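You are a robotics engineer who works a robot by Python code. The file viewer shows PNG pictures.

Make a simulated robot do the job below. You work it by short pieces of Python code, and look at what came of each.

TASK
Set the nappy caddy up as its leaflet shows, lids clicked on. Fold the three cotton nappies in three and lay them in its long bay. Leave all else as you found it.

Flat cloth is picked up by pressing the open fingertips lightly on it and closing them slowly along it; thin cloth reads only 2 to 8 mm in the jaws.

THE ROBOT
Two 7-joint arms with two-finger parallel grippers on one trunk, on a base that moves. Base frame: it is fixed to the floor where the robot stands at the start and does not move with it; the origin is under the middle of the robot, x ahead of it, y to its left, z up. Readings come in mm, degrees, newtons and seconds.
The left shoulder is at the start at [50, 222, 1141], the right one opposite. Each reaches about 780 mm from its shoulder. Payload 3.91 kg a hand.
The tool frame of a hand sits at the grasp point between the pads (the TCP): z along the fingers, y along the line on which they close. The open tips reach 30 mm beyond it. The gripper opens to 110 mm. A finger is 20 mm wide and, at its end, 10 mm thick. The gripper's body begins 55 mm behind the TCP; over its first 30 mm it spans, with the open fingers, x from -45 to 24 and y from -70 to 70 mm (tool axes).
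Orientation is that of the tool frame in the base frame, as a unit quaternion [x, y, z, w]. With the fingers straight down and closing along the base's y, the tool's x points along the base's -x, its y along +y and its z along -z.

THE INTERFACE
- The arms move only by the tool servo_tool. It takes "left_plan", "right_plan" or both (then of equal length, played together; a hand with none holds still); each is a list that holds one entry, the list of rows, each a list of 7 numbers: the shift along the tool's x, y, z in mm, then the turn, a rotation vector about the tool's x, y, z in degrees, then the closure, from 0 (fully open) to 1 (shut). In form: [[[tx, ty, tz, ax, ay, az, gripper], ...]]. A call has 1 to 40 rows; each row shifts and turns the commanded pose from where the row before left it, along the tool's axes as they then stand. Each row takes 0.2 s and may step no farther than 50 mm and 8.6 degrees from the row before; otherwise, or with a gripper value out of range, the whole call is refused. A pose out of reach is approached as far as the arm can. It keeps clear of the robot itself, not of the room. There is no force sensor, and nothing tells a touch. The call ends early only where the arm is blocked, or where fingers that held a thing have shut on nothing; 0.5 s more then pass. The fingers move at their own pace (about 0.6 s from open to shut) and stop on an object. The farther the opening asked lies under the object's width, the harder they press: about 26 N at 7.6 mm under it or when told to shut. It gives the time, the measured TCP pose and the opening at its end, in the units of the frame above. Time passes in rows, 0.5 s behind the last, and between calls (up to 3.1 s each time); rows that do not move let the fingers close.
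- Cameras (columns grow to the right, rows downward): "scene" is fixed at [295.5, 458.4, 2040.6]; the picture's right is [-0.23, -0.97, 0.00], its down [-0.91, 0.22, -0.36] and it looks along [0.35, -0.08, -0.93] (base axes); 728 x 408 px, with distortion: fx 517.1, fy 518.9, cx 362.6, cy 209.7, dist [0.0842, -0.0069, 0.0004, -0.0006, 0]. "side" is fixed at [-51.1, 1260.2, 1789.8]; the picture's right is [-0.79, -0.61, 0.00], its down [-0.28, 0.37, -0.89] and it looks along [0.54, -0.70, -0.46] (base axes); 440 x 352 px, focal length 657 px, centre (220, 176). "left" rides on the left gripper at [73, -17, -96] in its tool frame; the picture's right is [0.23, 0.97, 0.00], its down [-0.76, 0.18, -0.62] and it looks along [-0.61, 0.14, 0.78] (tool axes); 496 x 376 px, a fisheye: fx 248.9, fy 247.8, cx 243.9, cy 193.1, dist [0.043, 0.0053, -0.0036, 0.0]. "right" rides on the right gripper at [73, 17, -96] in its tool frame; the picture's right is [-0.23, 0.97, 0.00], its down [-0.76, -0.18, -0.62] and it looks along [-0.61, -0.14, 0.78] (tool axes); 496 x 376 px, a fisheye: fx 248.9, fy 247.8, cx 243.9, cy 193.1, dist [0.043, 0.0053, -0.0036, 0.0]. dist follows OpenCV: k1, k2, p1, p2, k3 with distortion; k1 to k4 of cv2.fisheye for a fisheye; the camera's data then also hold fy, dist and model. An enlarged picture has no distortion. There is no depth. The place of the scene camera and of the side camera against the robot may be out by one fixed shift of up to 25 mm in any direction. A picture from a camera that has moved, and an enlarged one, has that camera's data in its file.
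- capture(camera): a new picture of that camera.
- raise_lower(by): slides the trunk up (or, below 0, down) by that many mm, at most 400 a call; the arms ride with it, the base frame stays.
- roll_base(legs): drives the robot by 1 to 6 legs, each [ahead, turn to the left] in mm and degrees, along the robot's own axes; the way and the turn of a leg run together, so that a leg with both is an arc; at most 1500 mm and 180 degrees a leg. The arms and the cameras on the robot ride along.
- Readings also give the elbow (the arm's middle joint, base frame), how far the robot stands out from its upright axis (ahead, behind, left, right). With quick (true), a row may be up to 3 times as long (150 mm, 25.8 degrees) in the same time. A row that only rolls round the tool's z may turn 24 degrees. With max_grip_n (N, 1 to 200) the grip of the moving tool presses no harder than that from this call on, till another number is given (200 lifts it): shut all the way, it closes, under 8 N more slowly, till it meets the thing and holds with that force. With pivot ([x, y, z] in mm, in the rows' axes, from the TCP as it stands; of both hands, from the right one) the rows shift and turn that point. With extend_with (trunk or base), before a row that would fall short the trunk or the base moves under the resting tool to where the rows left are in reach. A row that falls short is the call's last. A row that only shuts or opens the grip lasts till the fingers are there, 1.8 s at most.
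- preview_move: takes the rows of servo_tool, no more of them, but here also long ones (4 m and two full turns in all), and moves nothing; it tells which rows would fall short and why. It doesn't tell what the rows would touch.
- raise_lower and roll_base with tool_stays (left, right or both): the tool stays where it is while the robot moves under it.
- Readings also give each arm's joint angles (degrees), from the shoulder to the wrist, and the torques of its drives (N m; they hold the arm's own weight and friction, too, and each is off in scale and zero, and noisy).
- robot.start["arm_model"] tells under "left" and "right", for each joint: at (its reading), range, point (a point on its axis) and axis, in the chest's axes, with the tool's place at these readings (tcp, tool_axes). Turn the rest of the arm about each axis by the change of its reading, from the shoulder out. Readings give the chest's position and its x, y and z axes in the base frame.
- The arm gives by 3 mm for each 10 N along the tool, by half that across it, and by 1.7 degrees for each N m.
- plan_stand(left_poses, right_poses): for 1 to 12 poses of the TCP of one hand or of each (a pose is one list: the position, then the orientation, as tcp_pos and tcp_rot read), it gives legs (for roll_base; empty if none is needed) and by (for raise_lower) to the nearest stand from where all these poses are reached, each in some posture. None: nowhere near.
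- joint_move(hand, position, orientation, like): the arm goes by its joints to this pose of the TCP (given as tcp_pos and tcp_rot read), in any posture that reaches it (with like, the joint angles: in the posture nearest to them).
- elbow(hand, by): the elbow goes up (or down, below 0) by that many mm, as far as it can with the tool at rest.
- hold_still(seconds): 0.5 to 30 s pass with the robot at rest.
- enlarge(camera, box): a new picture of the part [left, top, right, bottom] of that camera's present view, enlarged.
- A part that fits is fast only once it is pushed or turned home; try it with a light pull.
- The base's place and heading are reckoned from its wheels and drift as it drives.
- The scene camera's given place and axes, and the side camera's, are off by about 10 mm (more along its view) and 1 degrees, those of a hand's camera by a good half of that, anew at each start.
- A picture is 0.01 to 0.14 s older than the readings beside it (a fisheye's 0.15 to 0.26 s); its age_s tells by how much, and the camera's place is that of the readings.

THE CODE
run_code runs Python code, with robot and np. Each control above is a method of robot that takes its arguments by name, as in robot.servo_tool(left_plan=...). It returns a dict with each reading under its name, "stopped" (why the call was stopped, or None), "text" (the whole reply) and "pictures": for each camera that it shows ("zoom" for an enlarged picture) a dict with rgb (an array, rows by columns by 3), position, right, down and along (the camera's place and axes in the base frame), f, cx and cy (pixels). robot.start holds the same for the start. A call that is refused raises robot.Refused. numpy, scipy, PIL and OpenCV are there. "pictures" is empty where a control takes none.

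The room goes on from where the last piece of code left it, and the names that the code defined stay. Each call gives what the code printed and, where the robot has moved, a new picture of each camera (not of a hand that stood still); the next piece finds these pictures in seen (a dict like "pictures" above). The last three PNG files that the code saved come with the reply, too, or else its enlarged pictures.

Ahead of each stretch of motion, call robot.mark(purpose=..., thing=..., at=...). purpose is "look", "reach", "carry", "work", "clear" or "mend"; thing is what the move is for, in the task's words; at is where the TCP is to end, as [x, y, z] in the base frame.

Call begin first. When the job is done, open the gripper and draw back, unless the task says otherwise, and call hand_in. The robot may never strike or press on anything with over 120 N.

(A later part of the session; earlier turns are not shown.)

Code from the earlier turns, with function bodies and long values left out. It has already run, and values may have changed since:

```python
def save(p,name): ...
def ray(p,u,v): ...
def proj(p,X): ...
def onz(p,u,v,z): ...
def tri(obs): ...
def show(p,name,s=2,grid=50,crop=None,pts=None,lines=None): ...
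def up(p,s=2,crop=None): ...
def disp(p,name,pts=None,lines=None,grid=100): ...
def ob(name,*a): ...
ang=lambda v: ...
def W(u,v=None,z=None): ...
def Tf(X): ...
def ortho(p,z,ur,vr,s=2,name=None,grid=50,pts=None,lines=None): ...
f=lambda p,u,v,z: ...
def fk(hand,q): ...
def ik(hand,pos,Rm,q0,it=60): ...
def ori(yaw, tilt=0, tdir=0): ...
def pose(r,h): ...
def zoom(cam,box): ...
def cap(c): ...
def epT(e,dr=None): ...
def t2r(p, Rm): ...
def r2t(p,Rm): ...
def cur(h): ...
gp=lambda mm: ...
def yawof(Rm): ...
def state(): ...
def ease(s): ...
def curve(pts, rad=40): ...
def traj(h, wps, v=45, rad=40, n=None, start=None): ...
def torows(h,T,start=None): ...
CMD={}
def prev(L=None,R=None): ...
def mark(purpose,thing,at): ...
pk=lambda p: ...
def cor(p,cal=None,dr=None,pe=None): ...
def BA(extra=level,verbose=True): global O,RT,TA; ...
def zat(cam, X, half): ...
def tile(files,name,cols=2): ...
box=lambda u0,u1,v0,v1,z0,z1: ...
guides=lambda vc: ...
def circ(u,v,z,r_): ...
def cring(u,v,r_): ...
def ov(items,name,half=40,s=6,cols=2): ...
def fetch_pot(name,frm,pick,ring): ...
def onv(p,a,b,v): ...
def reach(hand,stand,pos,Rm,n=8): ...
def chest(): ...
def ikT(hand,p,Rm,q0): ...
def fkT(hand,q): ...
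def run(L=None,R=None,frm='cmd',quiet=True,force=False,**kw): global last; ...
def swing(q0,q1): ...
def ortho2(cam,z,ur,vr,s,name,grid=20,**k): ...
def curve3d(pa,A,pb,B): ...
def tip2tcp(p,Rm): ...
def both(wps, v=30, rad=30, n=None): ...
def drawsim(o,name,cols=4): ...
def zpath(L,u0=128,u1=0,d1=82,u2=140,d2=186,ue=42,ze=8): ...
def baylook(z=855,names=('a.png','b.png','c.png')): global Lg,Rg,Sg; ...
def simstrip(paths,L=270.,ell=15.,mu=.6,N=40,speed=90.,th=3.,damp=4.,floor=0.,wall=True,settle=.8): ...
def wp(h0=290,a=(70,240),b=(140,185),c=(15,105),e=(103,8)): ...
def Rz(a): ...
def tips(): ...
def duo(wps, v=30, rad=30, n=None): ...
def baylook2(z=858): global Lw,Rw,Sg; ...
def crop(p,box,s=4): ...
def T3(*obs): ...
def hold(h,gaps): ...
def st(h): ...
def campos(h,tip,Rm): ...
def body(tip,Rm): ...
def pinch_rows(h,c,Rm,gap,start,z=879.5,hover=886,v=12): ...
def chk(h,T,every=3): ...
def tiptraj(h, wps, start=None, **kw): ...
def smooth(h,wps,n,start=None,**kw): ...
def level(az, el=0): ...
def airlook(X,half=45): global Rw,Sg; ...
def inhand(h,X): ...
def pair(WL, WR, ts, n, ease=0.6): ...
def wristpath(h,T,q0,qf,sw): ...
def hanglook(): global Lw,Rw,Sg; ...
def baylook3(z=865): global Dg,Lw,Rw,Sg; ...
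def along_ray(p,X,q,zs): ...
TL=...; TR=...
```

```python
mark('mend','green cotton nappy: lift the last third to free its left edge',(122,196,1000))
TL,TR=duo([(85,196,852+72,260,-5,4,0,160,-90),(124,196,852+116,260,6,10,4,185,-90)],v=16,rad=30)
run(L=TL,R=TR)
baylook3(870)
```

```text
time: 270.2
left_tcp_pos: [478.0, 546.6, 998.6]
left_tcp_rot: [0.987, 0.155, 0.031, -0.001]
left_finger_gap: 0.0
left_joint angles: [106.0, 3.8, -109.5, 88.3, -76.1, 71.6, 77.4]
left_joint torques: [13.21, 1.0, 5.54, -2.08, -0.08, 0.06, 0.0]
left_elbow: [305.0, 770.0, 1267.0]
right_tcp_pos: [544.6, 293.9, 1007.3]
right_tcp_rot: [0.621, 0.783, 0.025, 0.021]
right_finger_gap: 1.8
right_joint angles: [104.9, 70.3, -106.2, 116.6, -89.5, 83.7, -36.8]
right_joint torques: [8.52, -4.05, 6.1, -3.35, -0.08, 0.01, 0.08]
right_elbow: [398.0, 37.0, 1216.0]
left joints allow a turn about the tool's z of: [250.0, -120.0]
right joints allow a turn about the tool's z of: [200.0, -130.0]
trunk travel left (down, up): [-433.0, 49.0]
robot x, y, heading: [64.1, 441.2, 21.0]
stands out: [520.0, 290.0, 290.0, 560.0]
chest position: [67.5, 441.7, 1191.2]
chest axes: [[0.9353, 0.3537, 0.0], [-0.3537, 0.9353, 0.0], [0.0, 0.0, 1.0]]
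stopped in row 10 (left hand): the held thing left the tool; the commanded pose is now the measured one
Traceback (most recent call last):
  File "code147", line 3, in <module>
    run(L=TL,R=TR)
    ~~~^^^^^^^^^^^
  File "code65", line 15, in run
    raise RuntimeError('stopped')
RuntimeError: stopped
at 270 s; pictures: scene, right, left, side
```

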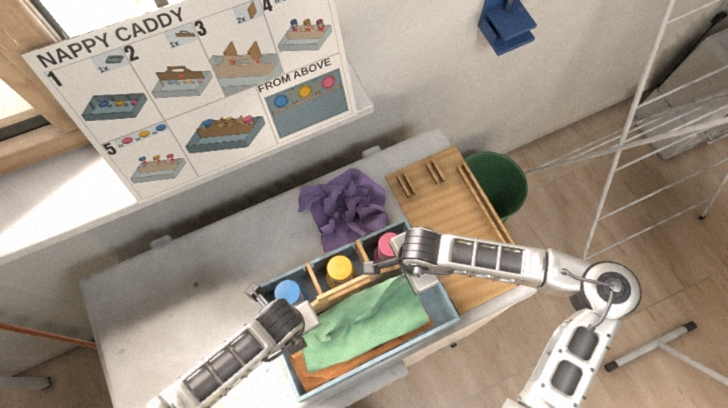

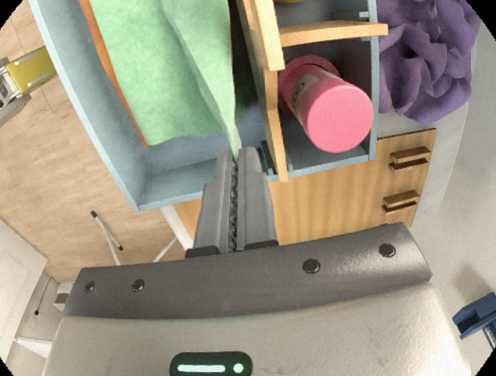

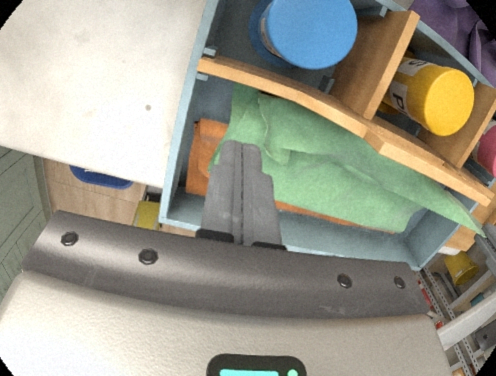

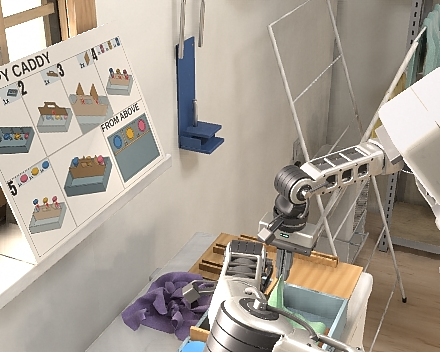

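```python
for h in('left','right'): CMD[h]=t2r(*cur(h))
state()
Sg=zoom('scene',[250,225,480,408]); ortho(Sg,872,(-20,190),(-10,385),3.5,'a.png',grid=20)
Lw=up(zoom('left',[190,60,340,210]),2); disp(Lw,'b.png')
Rw=up(zoom('right',[0,0,496,130]),3); disp(crop(Rw,(200,0,900,700),1.4),'c.png')
```

```text
left [117.5 326.6 998.4] yaw -175.3 z-axis [0.062, -0.003, -0.998] gap 0.0 q [106.0, 3.8, -109.5, 88.3, -76.1, 71.6, 77.4] tq [13.21, 1.0, 5.54, -2.08, -0.08, 0.06, 0.0]
right [ 124.8   65.4 1007.1] yaw -90.0 z-axis [0.065, -0.002, -0.998] gap 1.8 q [104.9, 70.3, -106.2, 116.6, -89.5, 83.7, -36.8] tq [8.52, -4.05, 6.1, -3.35, -0.08, 0.01, 0.08]
t 270.2 chest [67.5, 441.7, 1191.2] stopped stopped in row 10 (left hand): the held thing left the tool; the commanded pose is now the measured one
at 271 s; pictures: a.png, b.png, c.png
```

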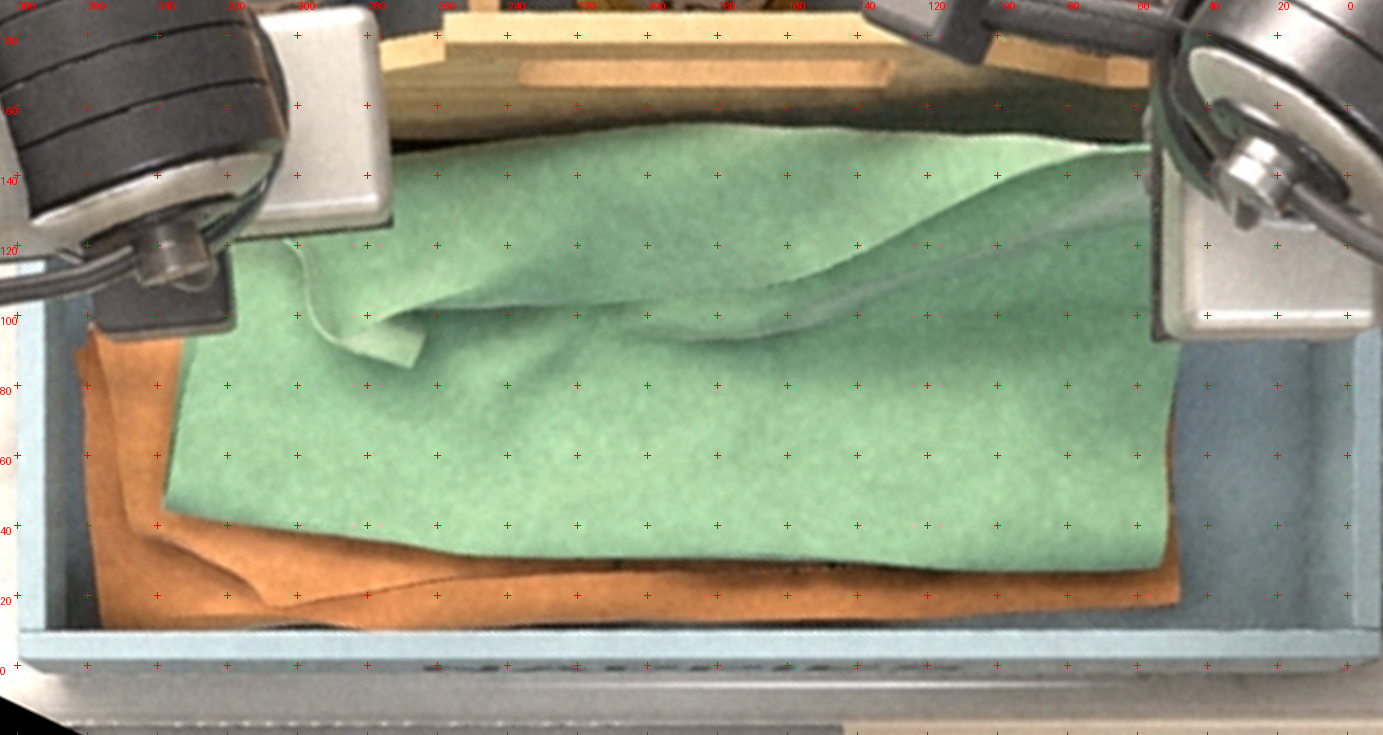

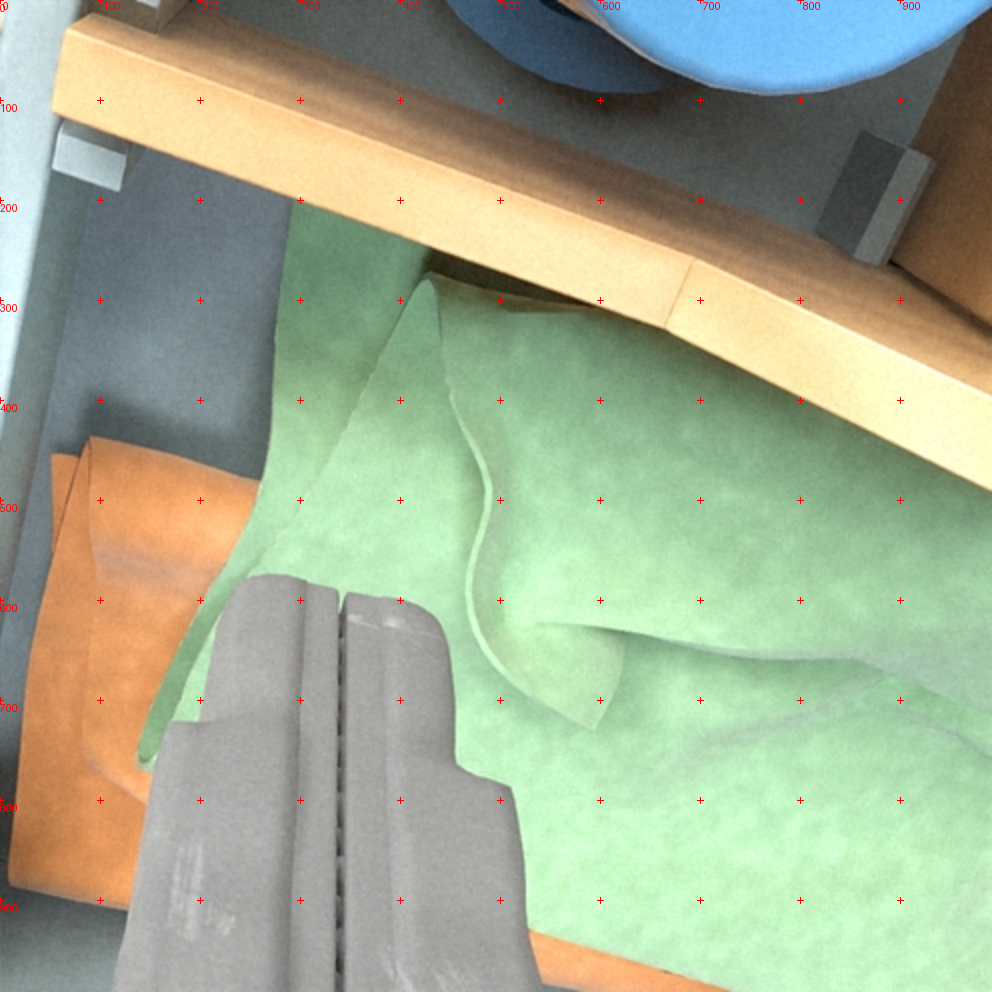

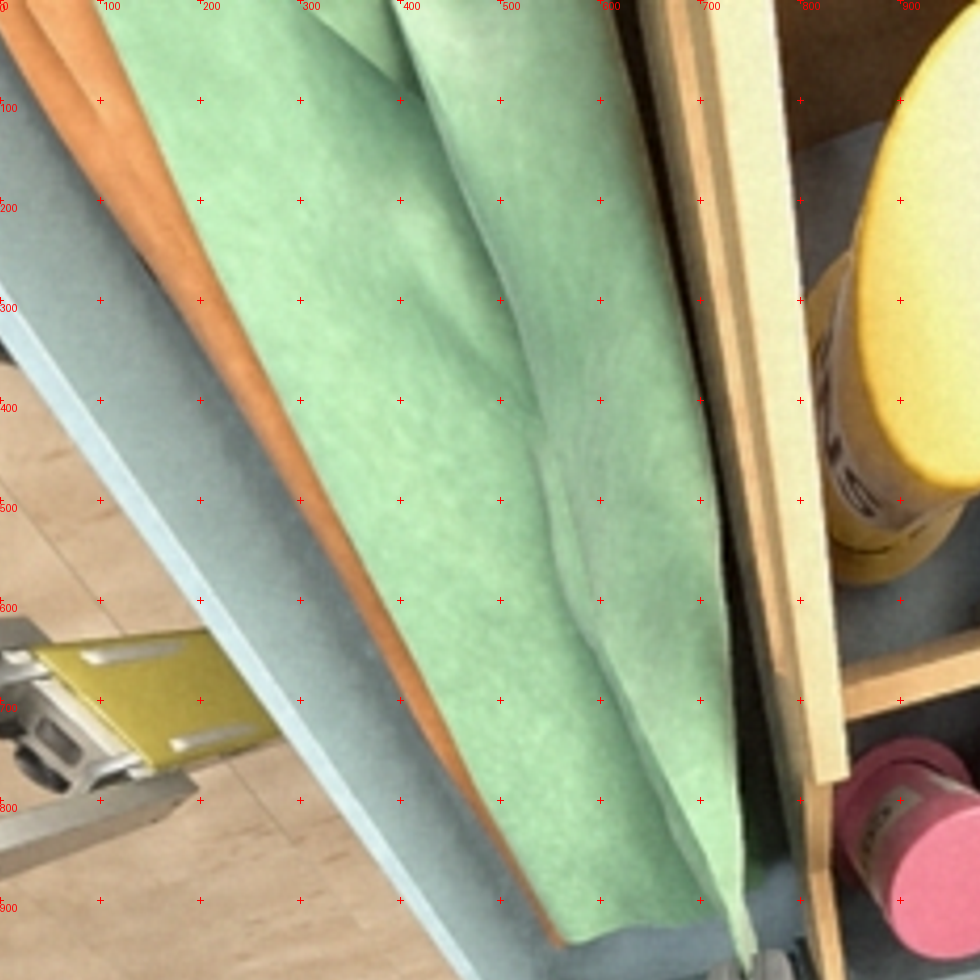

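```python
Sz_=up(zat('scene',(100,280,875),24),1.5); disp(Sz_,'a.png')
Lz=up(zoom('left',[245,95,315,185]),2); disp(Lz,'b.png')
Rz_=up(zoom('right',[100,0,220,60]),2); disp(Rz_,'c.png')
```

```text
at 271 s; pictures: a.png, b.png, c.png
```

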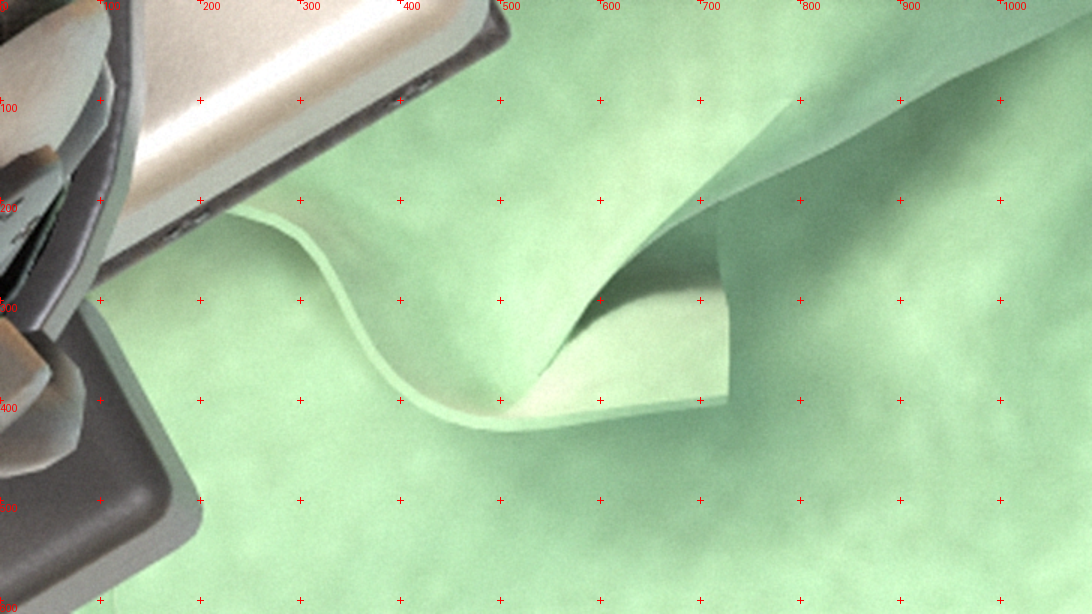

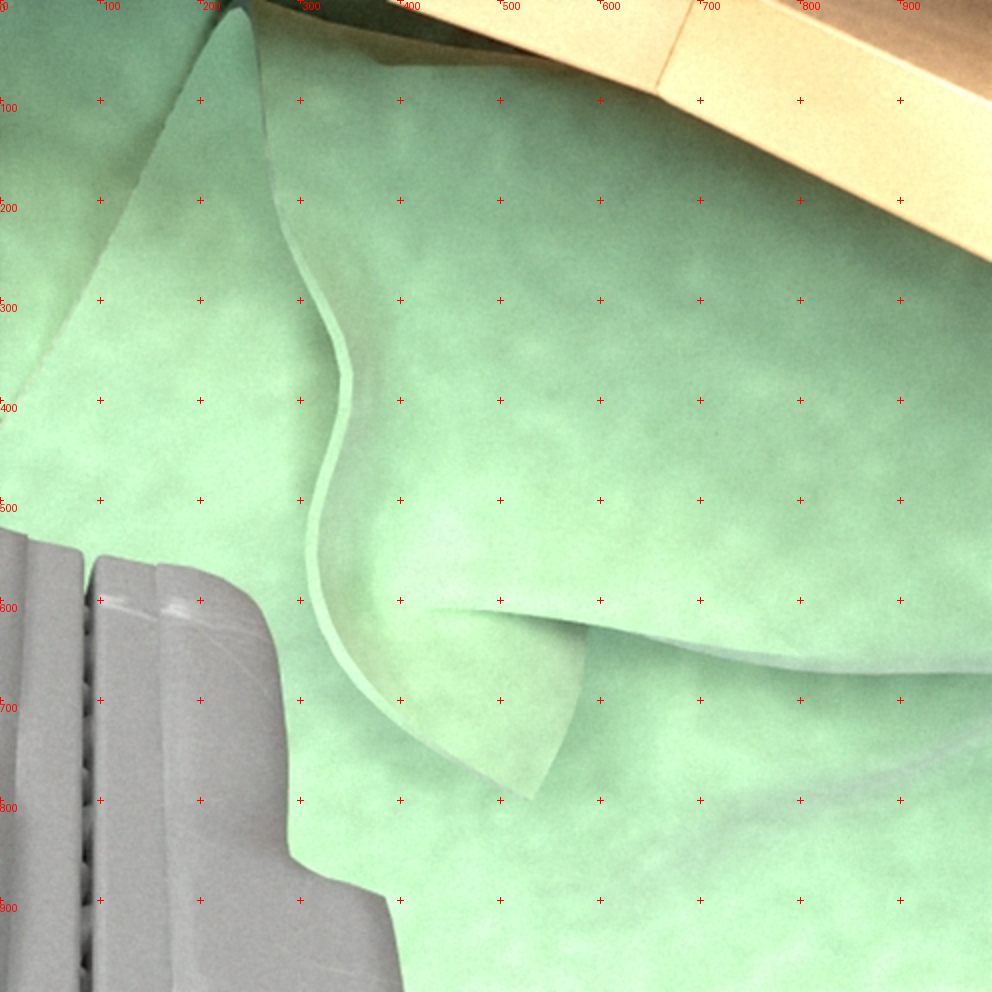

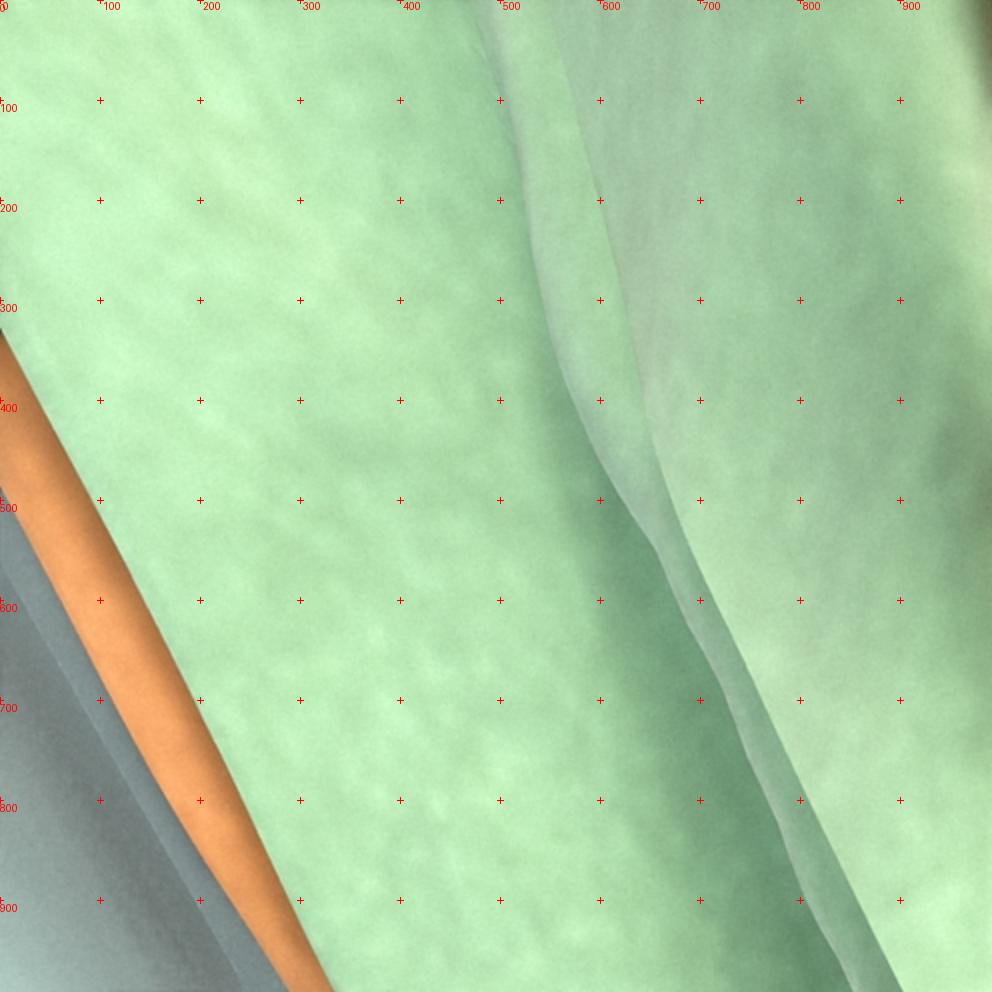

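```python
print('tip',T3((Lz,533,799),(Sz_,728,402)))
se=[(728,402),(640,412),(560,425),(500,427),(440,412),(390,378),(350,320),(320,260),(290,228),(230,208)]
for X,e in curve3d(Lz,[(470,765),(400,720),(345,665),(318,600),(312,540),(325,470),(345,390),(330,320),(300,265)],Sz_,se): print('side',np.round(X,1),e)
for X,e in curve3d(Lz,[(555,750),(578,700),(586,635)],Sz_,[(728,402),(729,340),(725,290),(718,240),(716,205)]): print('top',np.round(X,1),e)
for X,e in curve3d(Lz,[(470,607),(530,615),(590,625),(660,638)],Sz_,[(530,385),(565,345),(600,290),(650,238),(700,190),(790,100)]): print('pleat',np.round(X,1),e)
print('fold end',np.round(f(Lz,240,5,868)), np.round(f(Lz,240,5,860)))
# check the pair on a known point: orange hem corner, first-fold left end
print('first fold left end',T3((Lw,148,768),(Sg,*proj(cor(Sg),W(np.array([44.5,338,872.])))[0])))
```

```text
tip (array([ 82.8, 267.4, 886.5]), [0.4, 0.4])
side [ 84.8 274.4 887. ] 0.0
side [ 87.3 282.6 887.2] 0.0
side [ 90.6 289.1 885.9] 0.0
side [ 94.  292.6 881. ] 0.0
side [ 95.3 292.7 870.3] 0.0
side [ 95.  289.1 849.2] 0.0
side [115.1 298.7 886.4] 0.0
side [115.8 298.7 870.2] 0.0
side [113.8 298.8 848. ] 0.0
top [ 86.9 265.9 883.1] 0.0
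top [ 90.9 264.6 879.3] 0.0
top [ 94.5 263.8 871.6] 0.0
pleat [ 96.4 278.  878.3] 0.0
pleat [ 98.6 273.3 881.5] 0.0
pleat [100.1 268.4 883.7] 0.0
pleat [101.7 262.5 886.1] 0.0
fold end [138. 315. 868.] [137. 314. 860.]
first fold left end (array([ 44.7, 337.1, 871. ]), [1.0, 1.0])
at 271 s; pictures: none, as the robot has not moved
```

```python
Rc=ori(253,30,-17)
tipc=np.array([90.5,273.5,877.5]); pre_=tipc-Rc[:,2]*26
print(body(tipc,Rc),campos('left',tipc,Rc))
TL=tiptraj('left',[((92,295,945),ori(225,16,-10),16),(pre_,Rc,16)],v=20,rad=25); chk('left',TL,3)
mark('mend','green cotton nappy: take the slipped corner again',TL[-1][0])
run(L=TL)
Lz=up(zoom('left',[190,70,300,190]),2); disp(Lz,'b.png')
Sz_=up(zat('scene',(100,280,875),40),1.5); disp(Sz_,'a.png')
```

```text
[[-23. 261. 920.]
 [ 93. 226. 990.]
 [ -3. 327. 920.]
 [113. 292. 990.]] [ 35.4 366.7 982. ]
left 0 [106, 4, -110, 89, -77, 71, 81] 0.2
left 3 [109, 3, -113, 98, -84, 63, 114] 0.0
left 6 [111, -1, -117, 105, -96, 57, 151] 0.0
left 9 [76, 7, -96, 112, -135, 84, 171] 0.0
left 10 [71, 7, -93, 112, -139, 87, 171] 0.0
left 11 rows; at [ 62.5 283.  930.1] off [0.9 0.6 0.2] [-0.2, 0.1, -0.1] gap 15.8 q [72, 7, -94, 112, -138, 86, 172]
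at 273 s; pictures: scene, left, side, b.png, a.png
```

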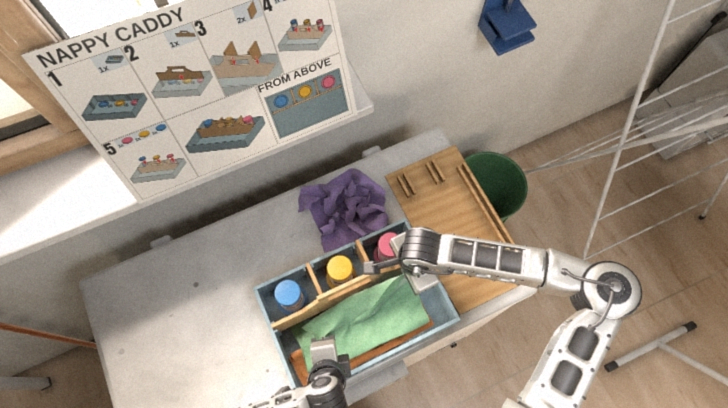

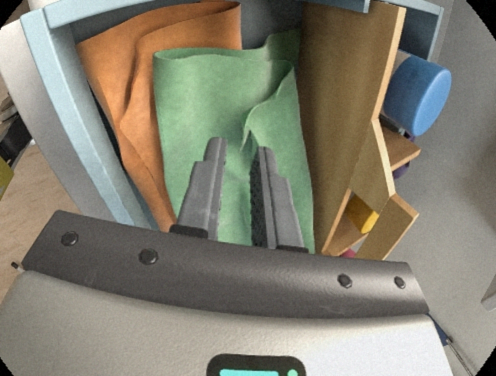

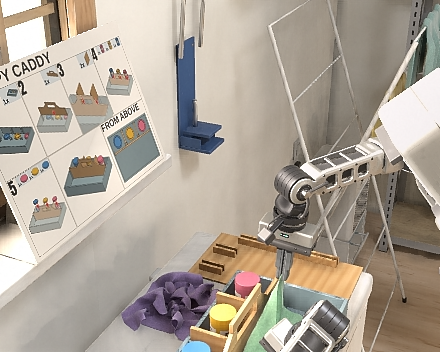

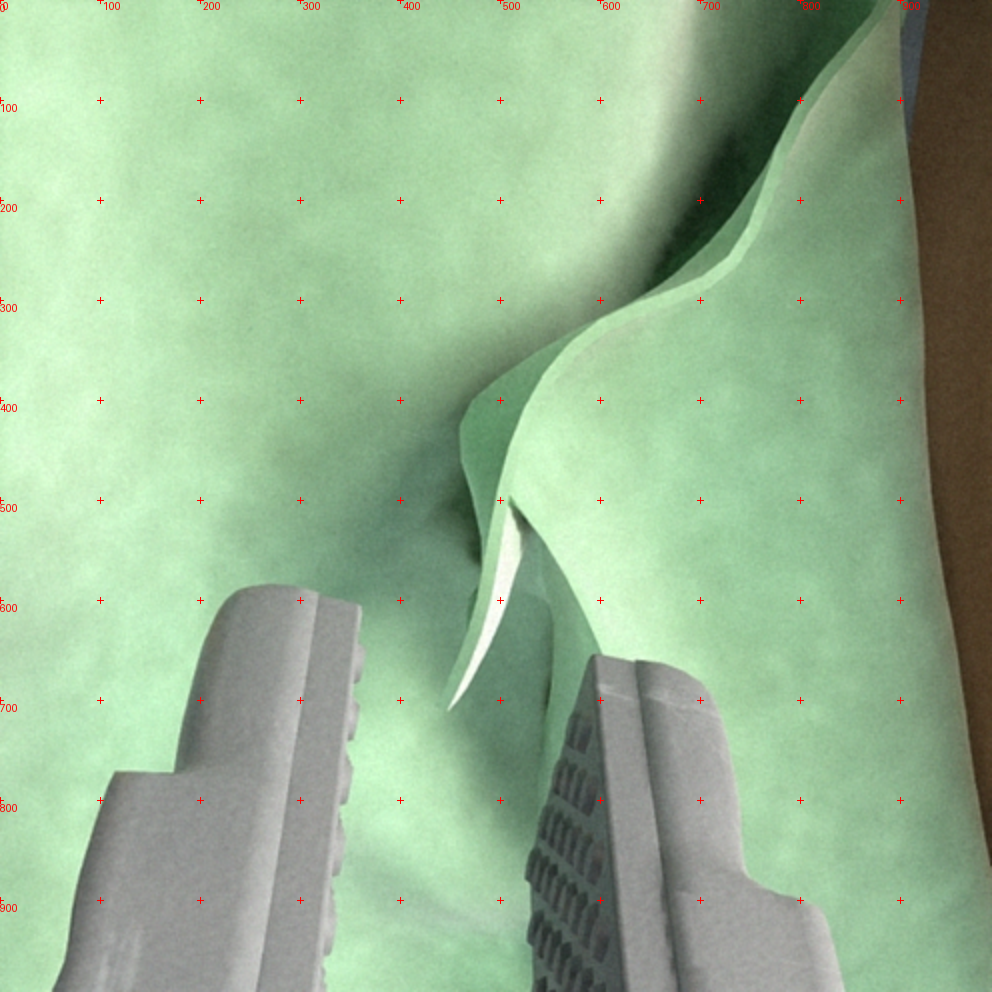

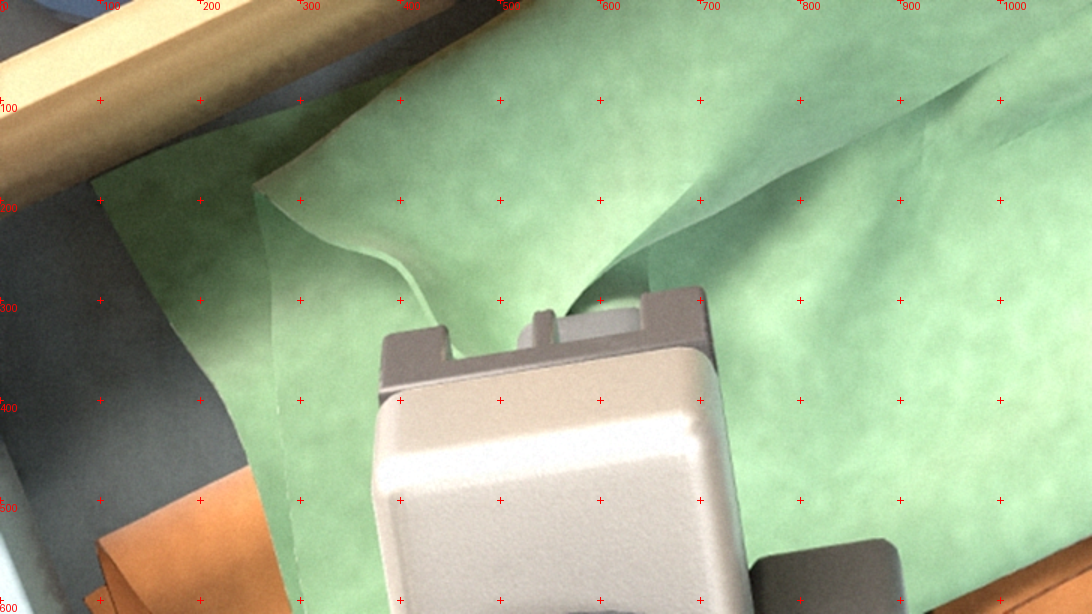

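```python
for X in [(82.8,267.4,886.5),(84.8,274.4,887),(87.3,282.6,887.2),(90.6,289.1,885.9),(94.5,263.8,871.6),(96.4,278,878.3),(98.6,273.3,881.5),(100.1,268.4,883.7)]:
    print(X,inhand('left',X),np.round(proj(cor(Lz),W(np.array(X)))[0]))
p,Rm=cur('left')
for y in(-8,8): print('tip corner',np.round(proj(cor(Lz),W(p+Rm@np.array([10,y,34.5])))[0]),np.round(proj(cor(Lz),W(p+Rm@np.array([10,y,34.5+26])))[0]))
```

```text
(82.8, 267.4, 886.5) [-8.8 -1.  15.3] [425. 708.]
(84.8, 274.4, 887) [-1.5 -0.8 14.8] [444. 638.]
(87.3, 282.6, 887.2) [ 7.1 -0.7 14.6] [467. 547.]
(90.6, 289.1, 885.9) [14.3 -0.3 16.3] [492. 458.]
(94.5, 263.8, 871.6) [-8.7  2.2 34.3] [462. 617.]
(96.4, 278, 878.3) [ 5.4  3.5 27.3] [510. 514.]
(98.6, 273.3, 881.5) [ 1.5  8.1 26.3] [550. 569.]
(100.1, 268.4, 883.7) [-2.7 11.7 25.8] [577. 622.]
tip corner [380. 573.] [392. 441.]
tip corner [587. 617.] [573. 482.]
at 273 s; pictures: none, as the robot has not moved
```

```python
p0,R0_=r2t(*CMD['left']); pe=p0+R0_@np.array([-1.5,1,25.5])
TL=traj('left',[(pe,R0_,16)],v=9,start=st('left'))+[(pe,R0_,gp(g)) for g in(10,0,0,0)]
mark('mend','green cotton nappy: take the slipped corner again',pe)
run(L=TL)
Lz=up(zoom('left',[190,70,300,190]),2); disp(Lz,'b.png')
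```

```text
left 9 rows; at [ 74.4 277.  908.4] off [0.3 0.1 0.1] [-0.2, 0.1, -0.1] gap 1.8 q [68, 6, -94, 107, -142, 84, 168]
at 276 s; pictures: scene, left, side, b.png
```

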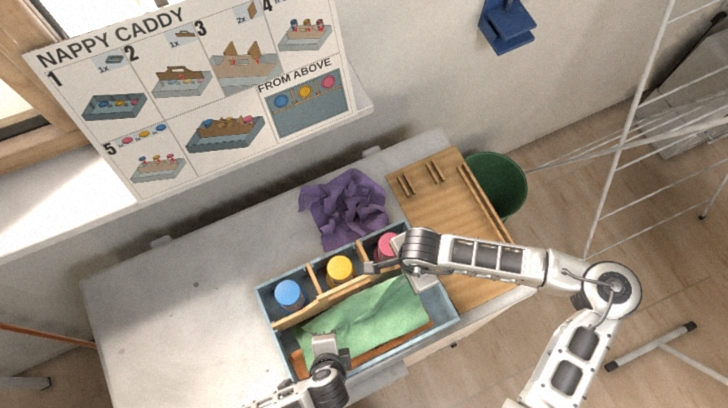

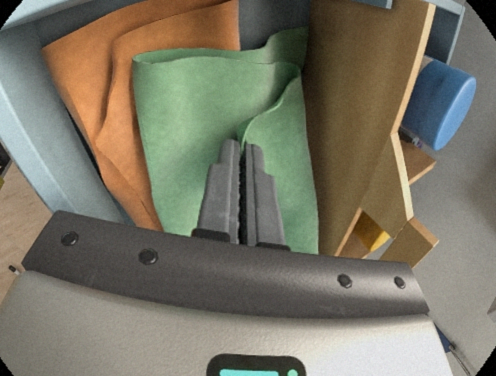

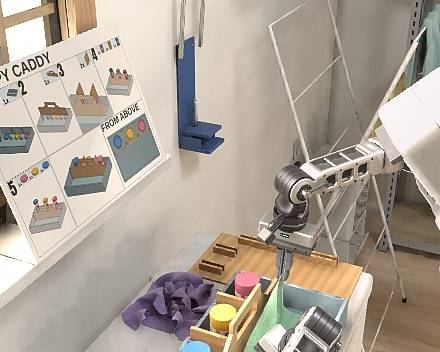

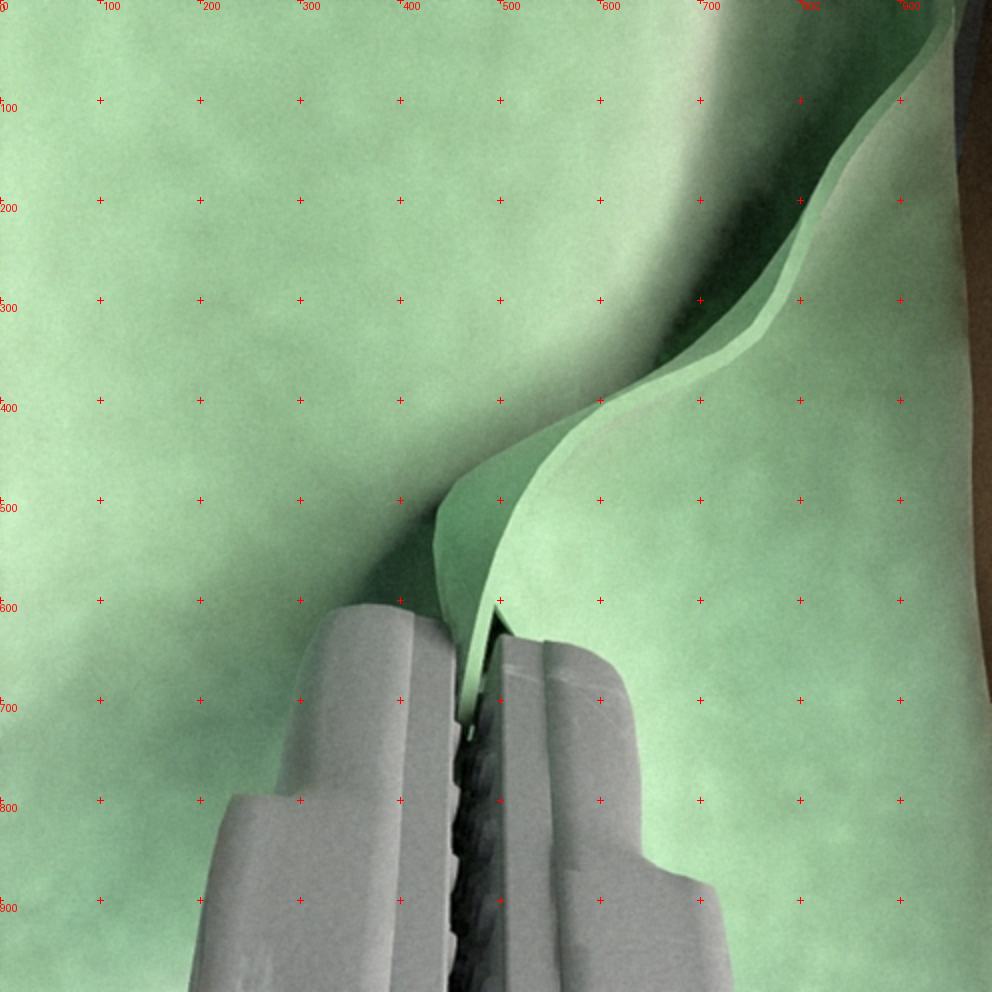

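```python
Rl2=ori(183,0)
TL=tiptraj('left',[((95,292,915),ori(228,20,-10),None),((122,328,976),Rl2,None)],v=14,rad=25); chk('left',TL,3)
mark('mend','green cotton nappy: lift the last third straight',TL[-1][0])
run(L=TL)
Sg=zoom('scene',[250,225,480,408]); ortho(Sg,872,(-20,190),(-10,385),3.5,'a.png',grid=20)
Lw=up(zoom('left',[170,40,370,240]),2); disp(Lw,'b.png')
Dg=up(zoom('side',[200,280,340,352]),2.5); disp(Dg,'c.png')
```

```text
left 0 [69, 6, -93, 107, -140, 84, 165] 0.1
left 3 [78, 6, -92, 104, -122, 86, 140] 0.0
left 6 [83, 8, -88, 97, -106, 86, 108] 0.0
left 9 [88, 6, -86, 86, -94, 93, 77] 0.0
left 10 [88, 6, -86, 84, -92, 94, 74] 0.0
left 11 rows; at [ 122.2  328.6 1010.9] off [0.2 0.6 0.4] [-0.2, -0.1, -0.1] gap 1.8 q [87, 6, -84, 84, -94, 95, 74]
at 279 s; pictures: scene, left, side, a.png, b.png, c.png
```

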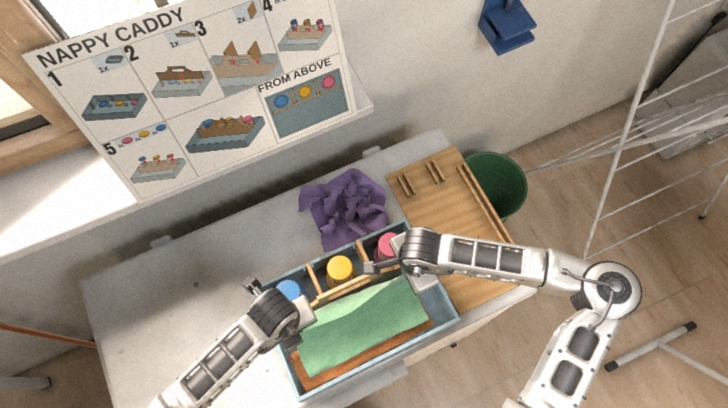

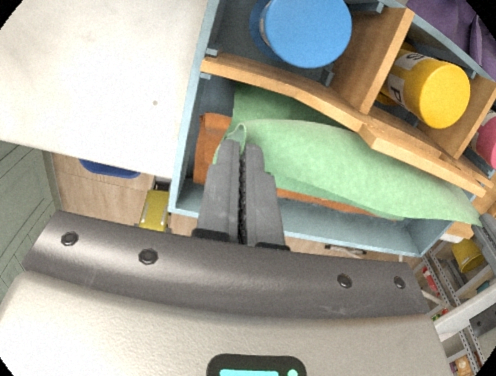

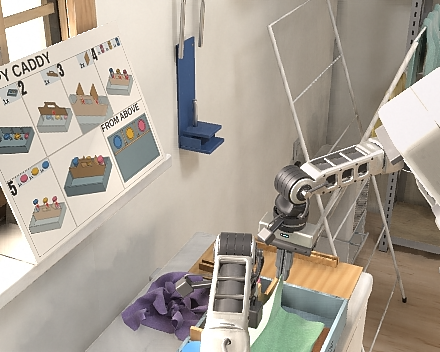

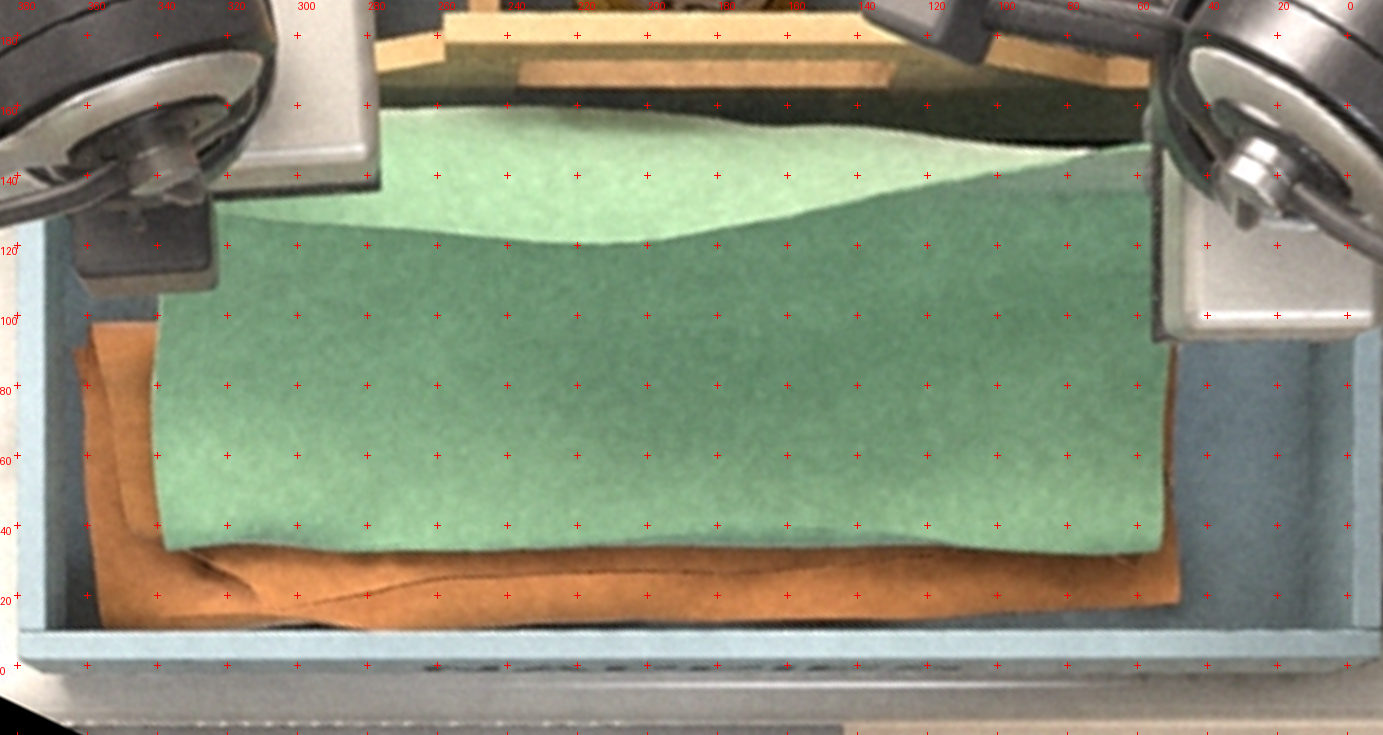

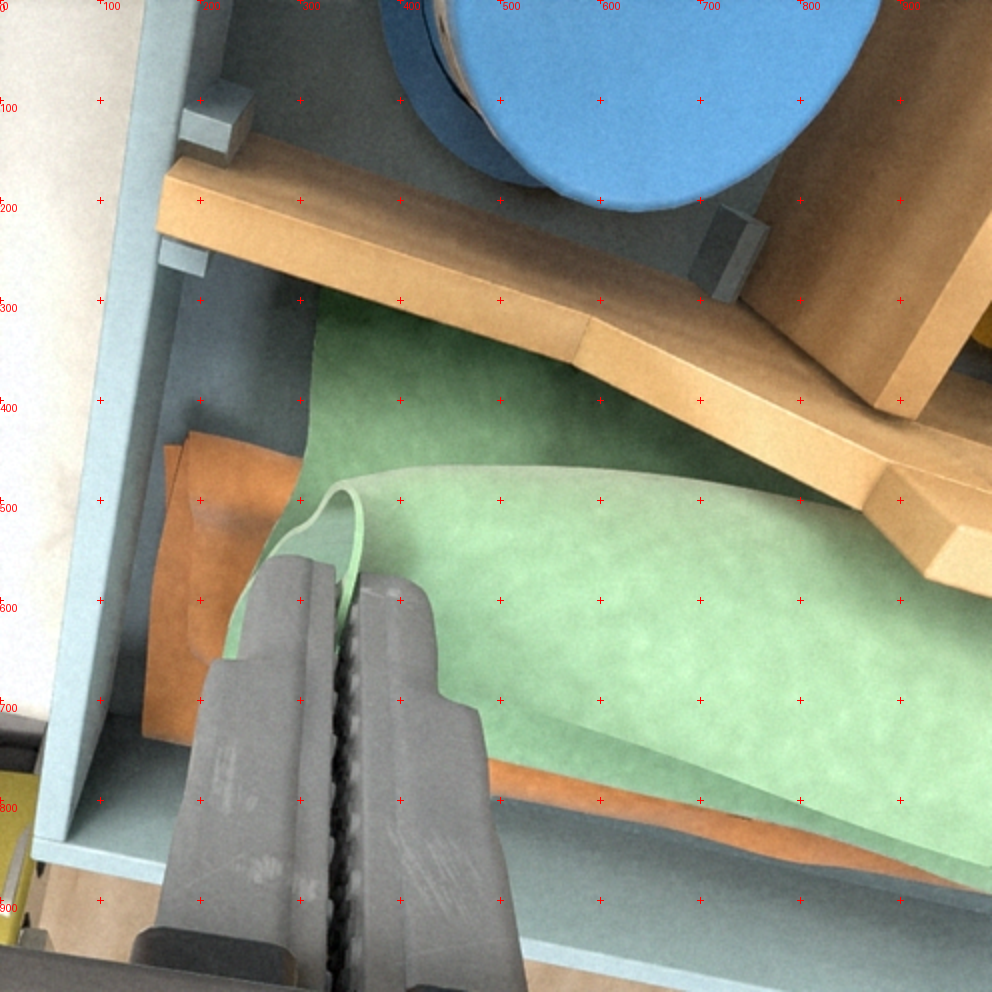

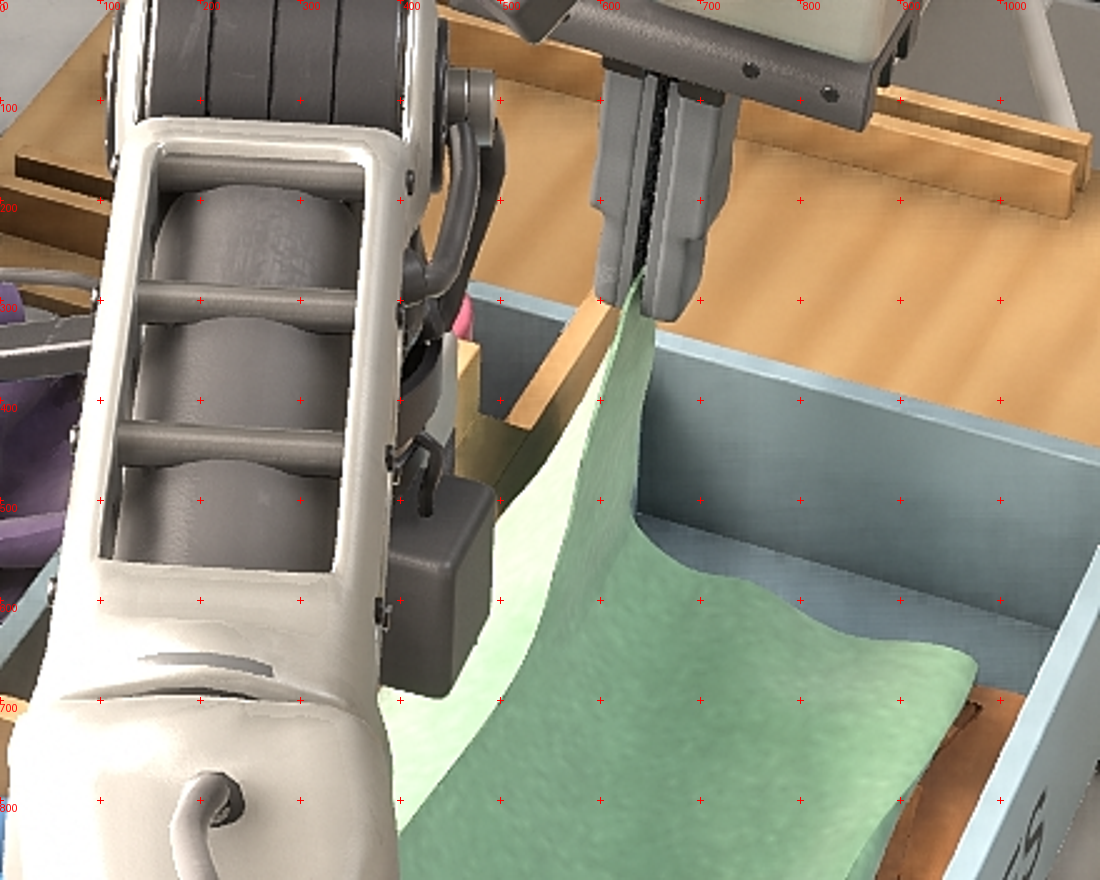

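```python
mark('work','green cotton nappy: fold the last third over',(50,197,917))
TL,TR=duo([(130,198,852+84,266,4,-2,3,183,-90),(98,198,852+58,267,4,0,0,182,-90),(49,198,852+44,267,6,0,0,180,-90),(50,198,852+31,267,6,0,0,180,-90)],v=[15,15,15,8],rad=20)
run(L=TL,R=TR)
Sg=zoom('scene',[250,225,480,408]); ortho(Sg,872,(-20,190),(-10,385),3.5,'a.png',grid=20)
Lw=up(zoom('left',[150,30,390,240]),2); disp(Lw,'b.png')
Rw=up(zoom('right',[130,0,360,200]),2); disp(Rw,'c.png')
```

```text
left 12 rows; at [ 47.1 331.3 917.5] off [ 0.1 -0.2  0. ] [-0.2, 0.1, -0.1] gap 1.8 q [77, 10, -93, 101, -103, 87, 84]
right 12 rows; at [ 52.5  64.9 917.5] off [-0.5  0.4  0. ] [0.2, -0.3, 0.2] gap 1.8 q [94, 76, -113, 128, -101, 74, -30]
at 282 s; pictures: scene, right, left, side, a.png, b.png, c.png
```

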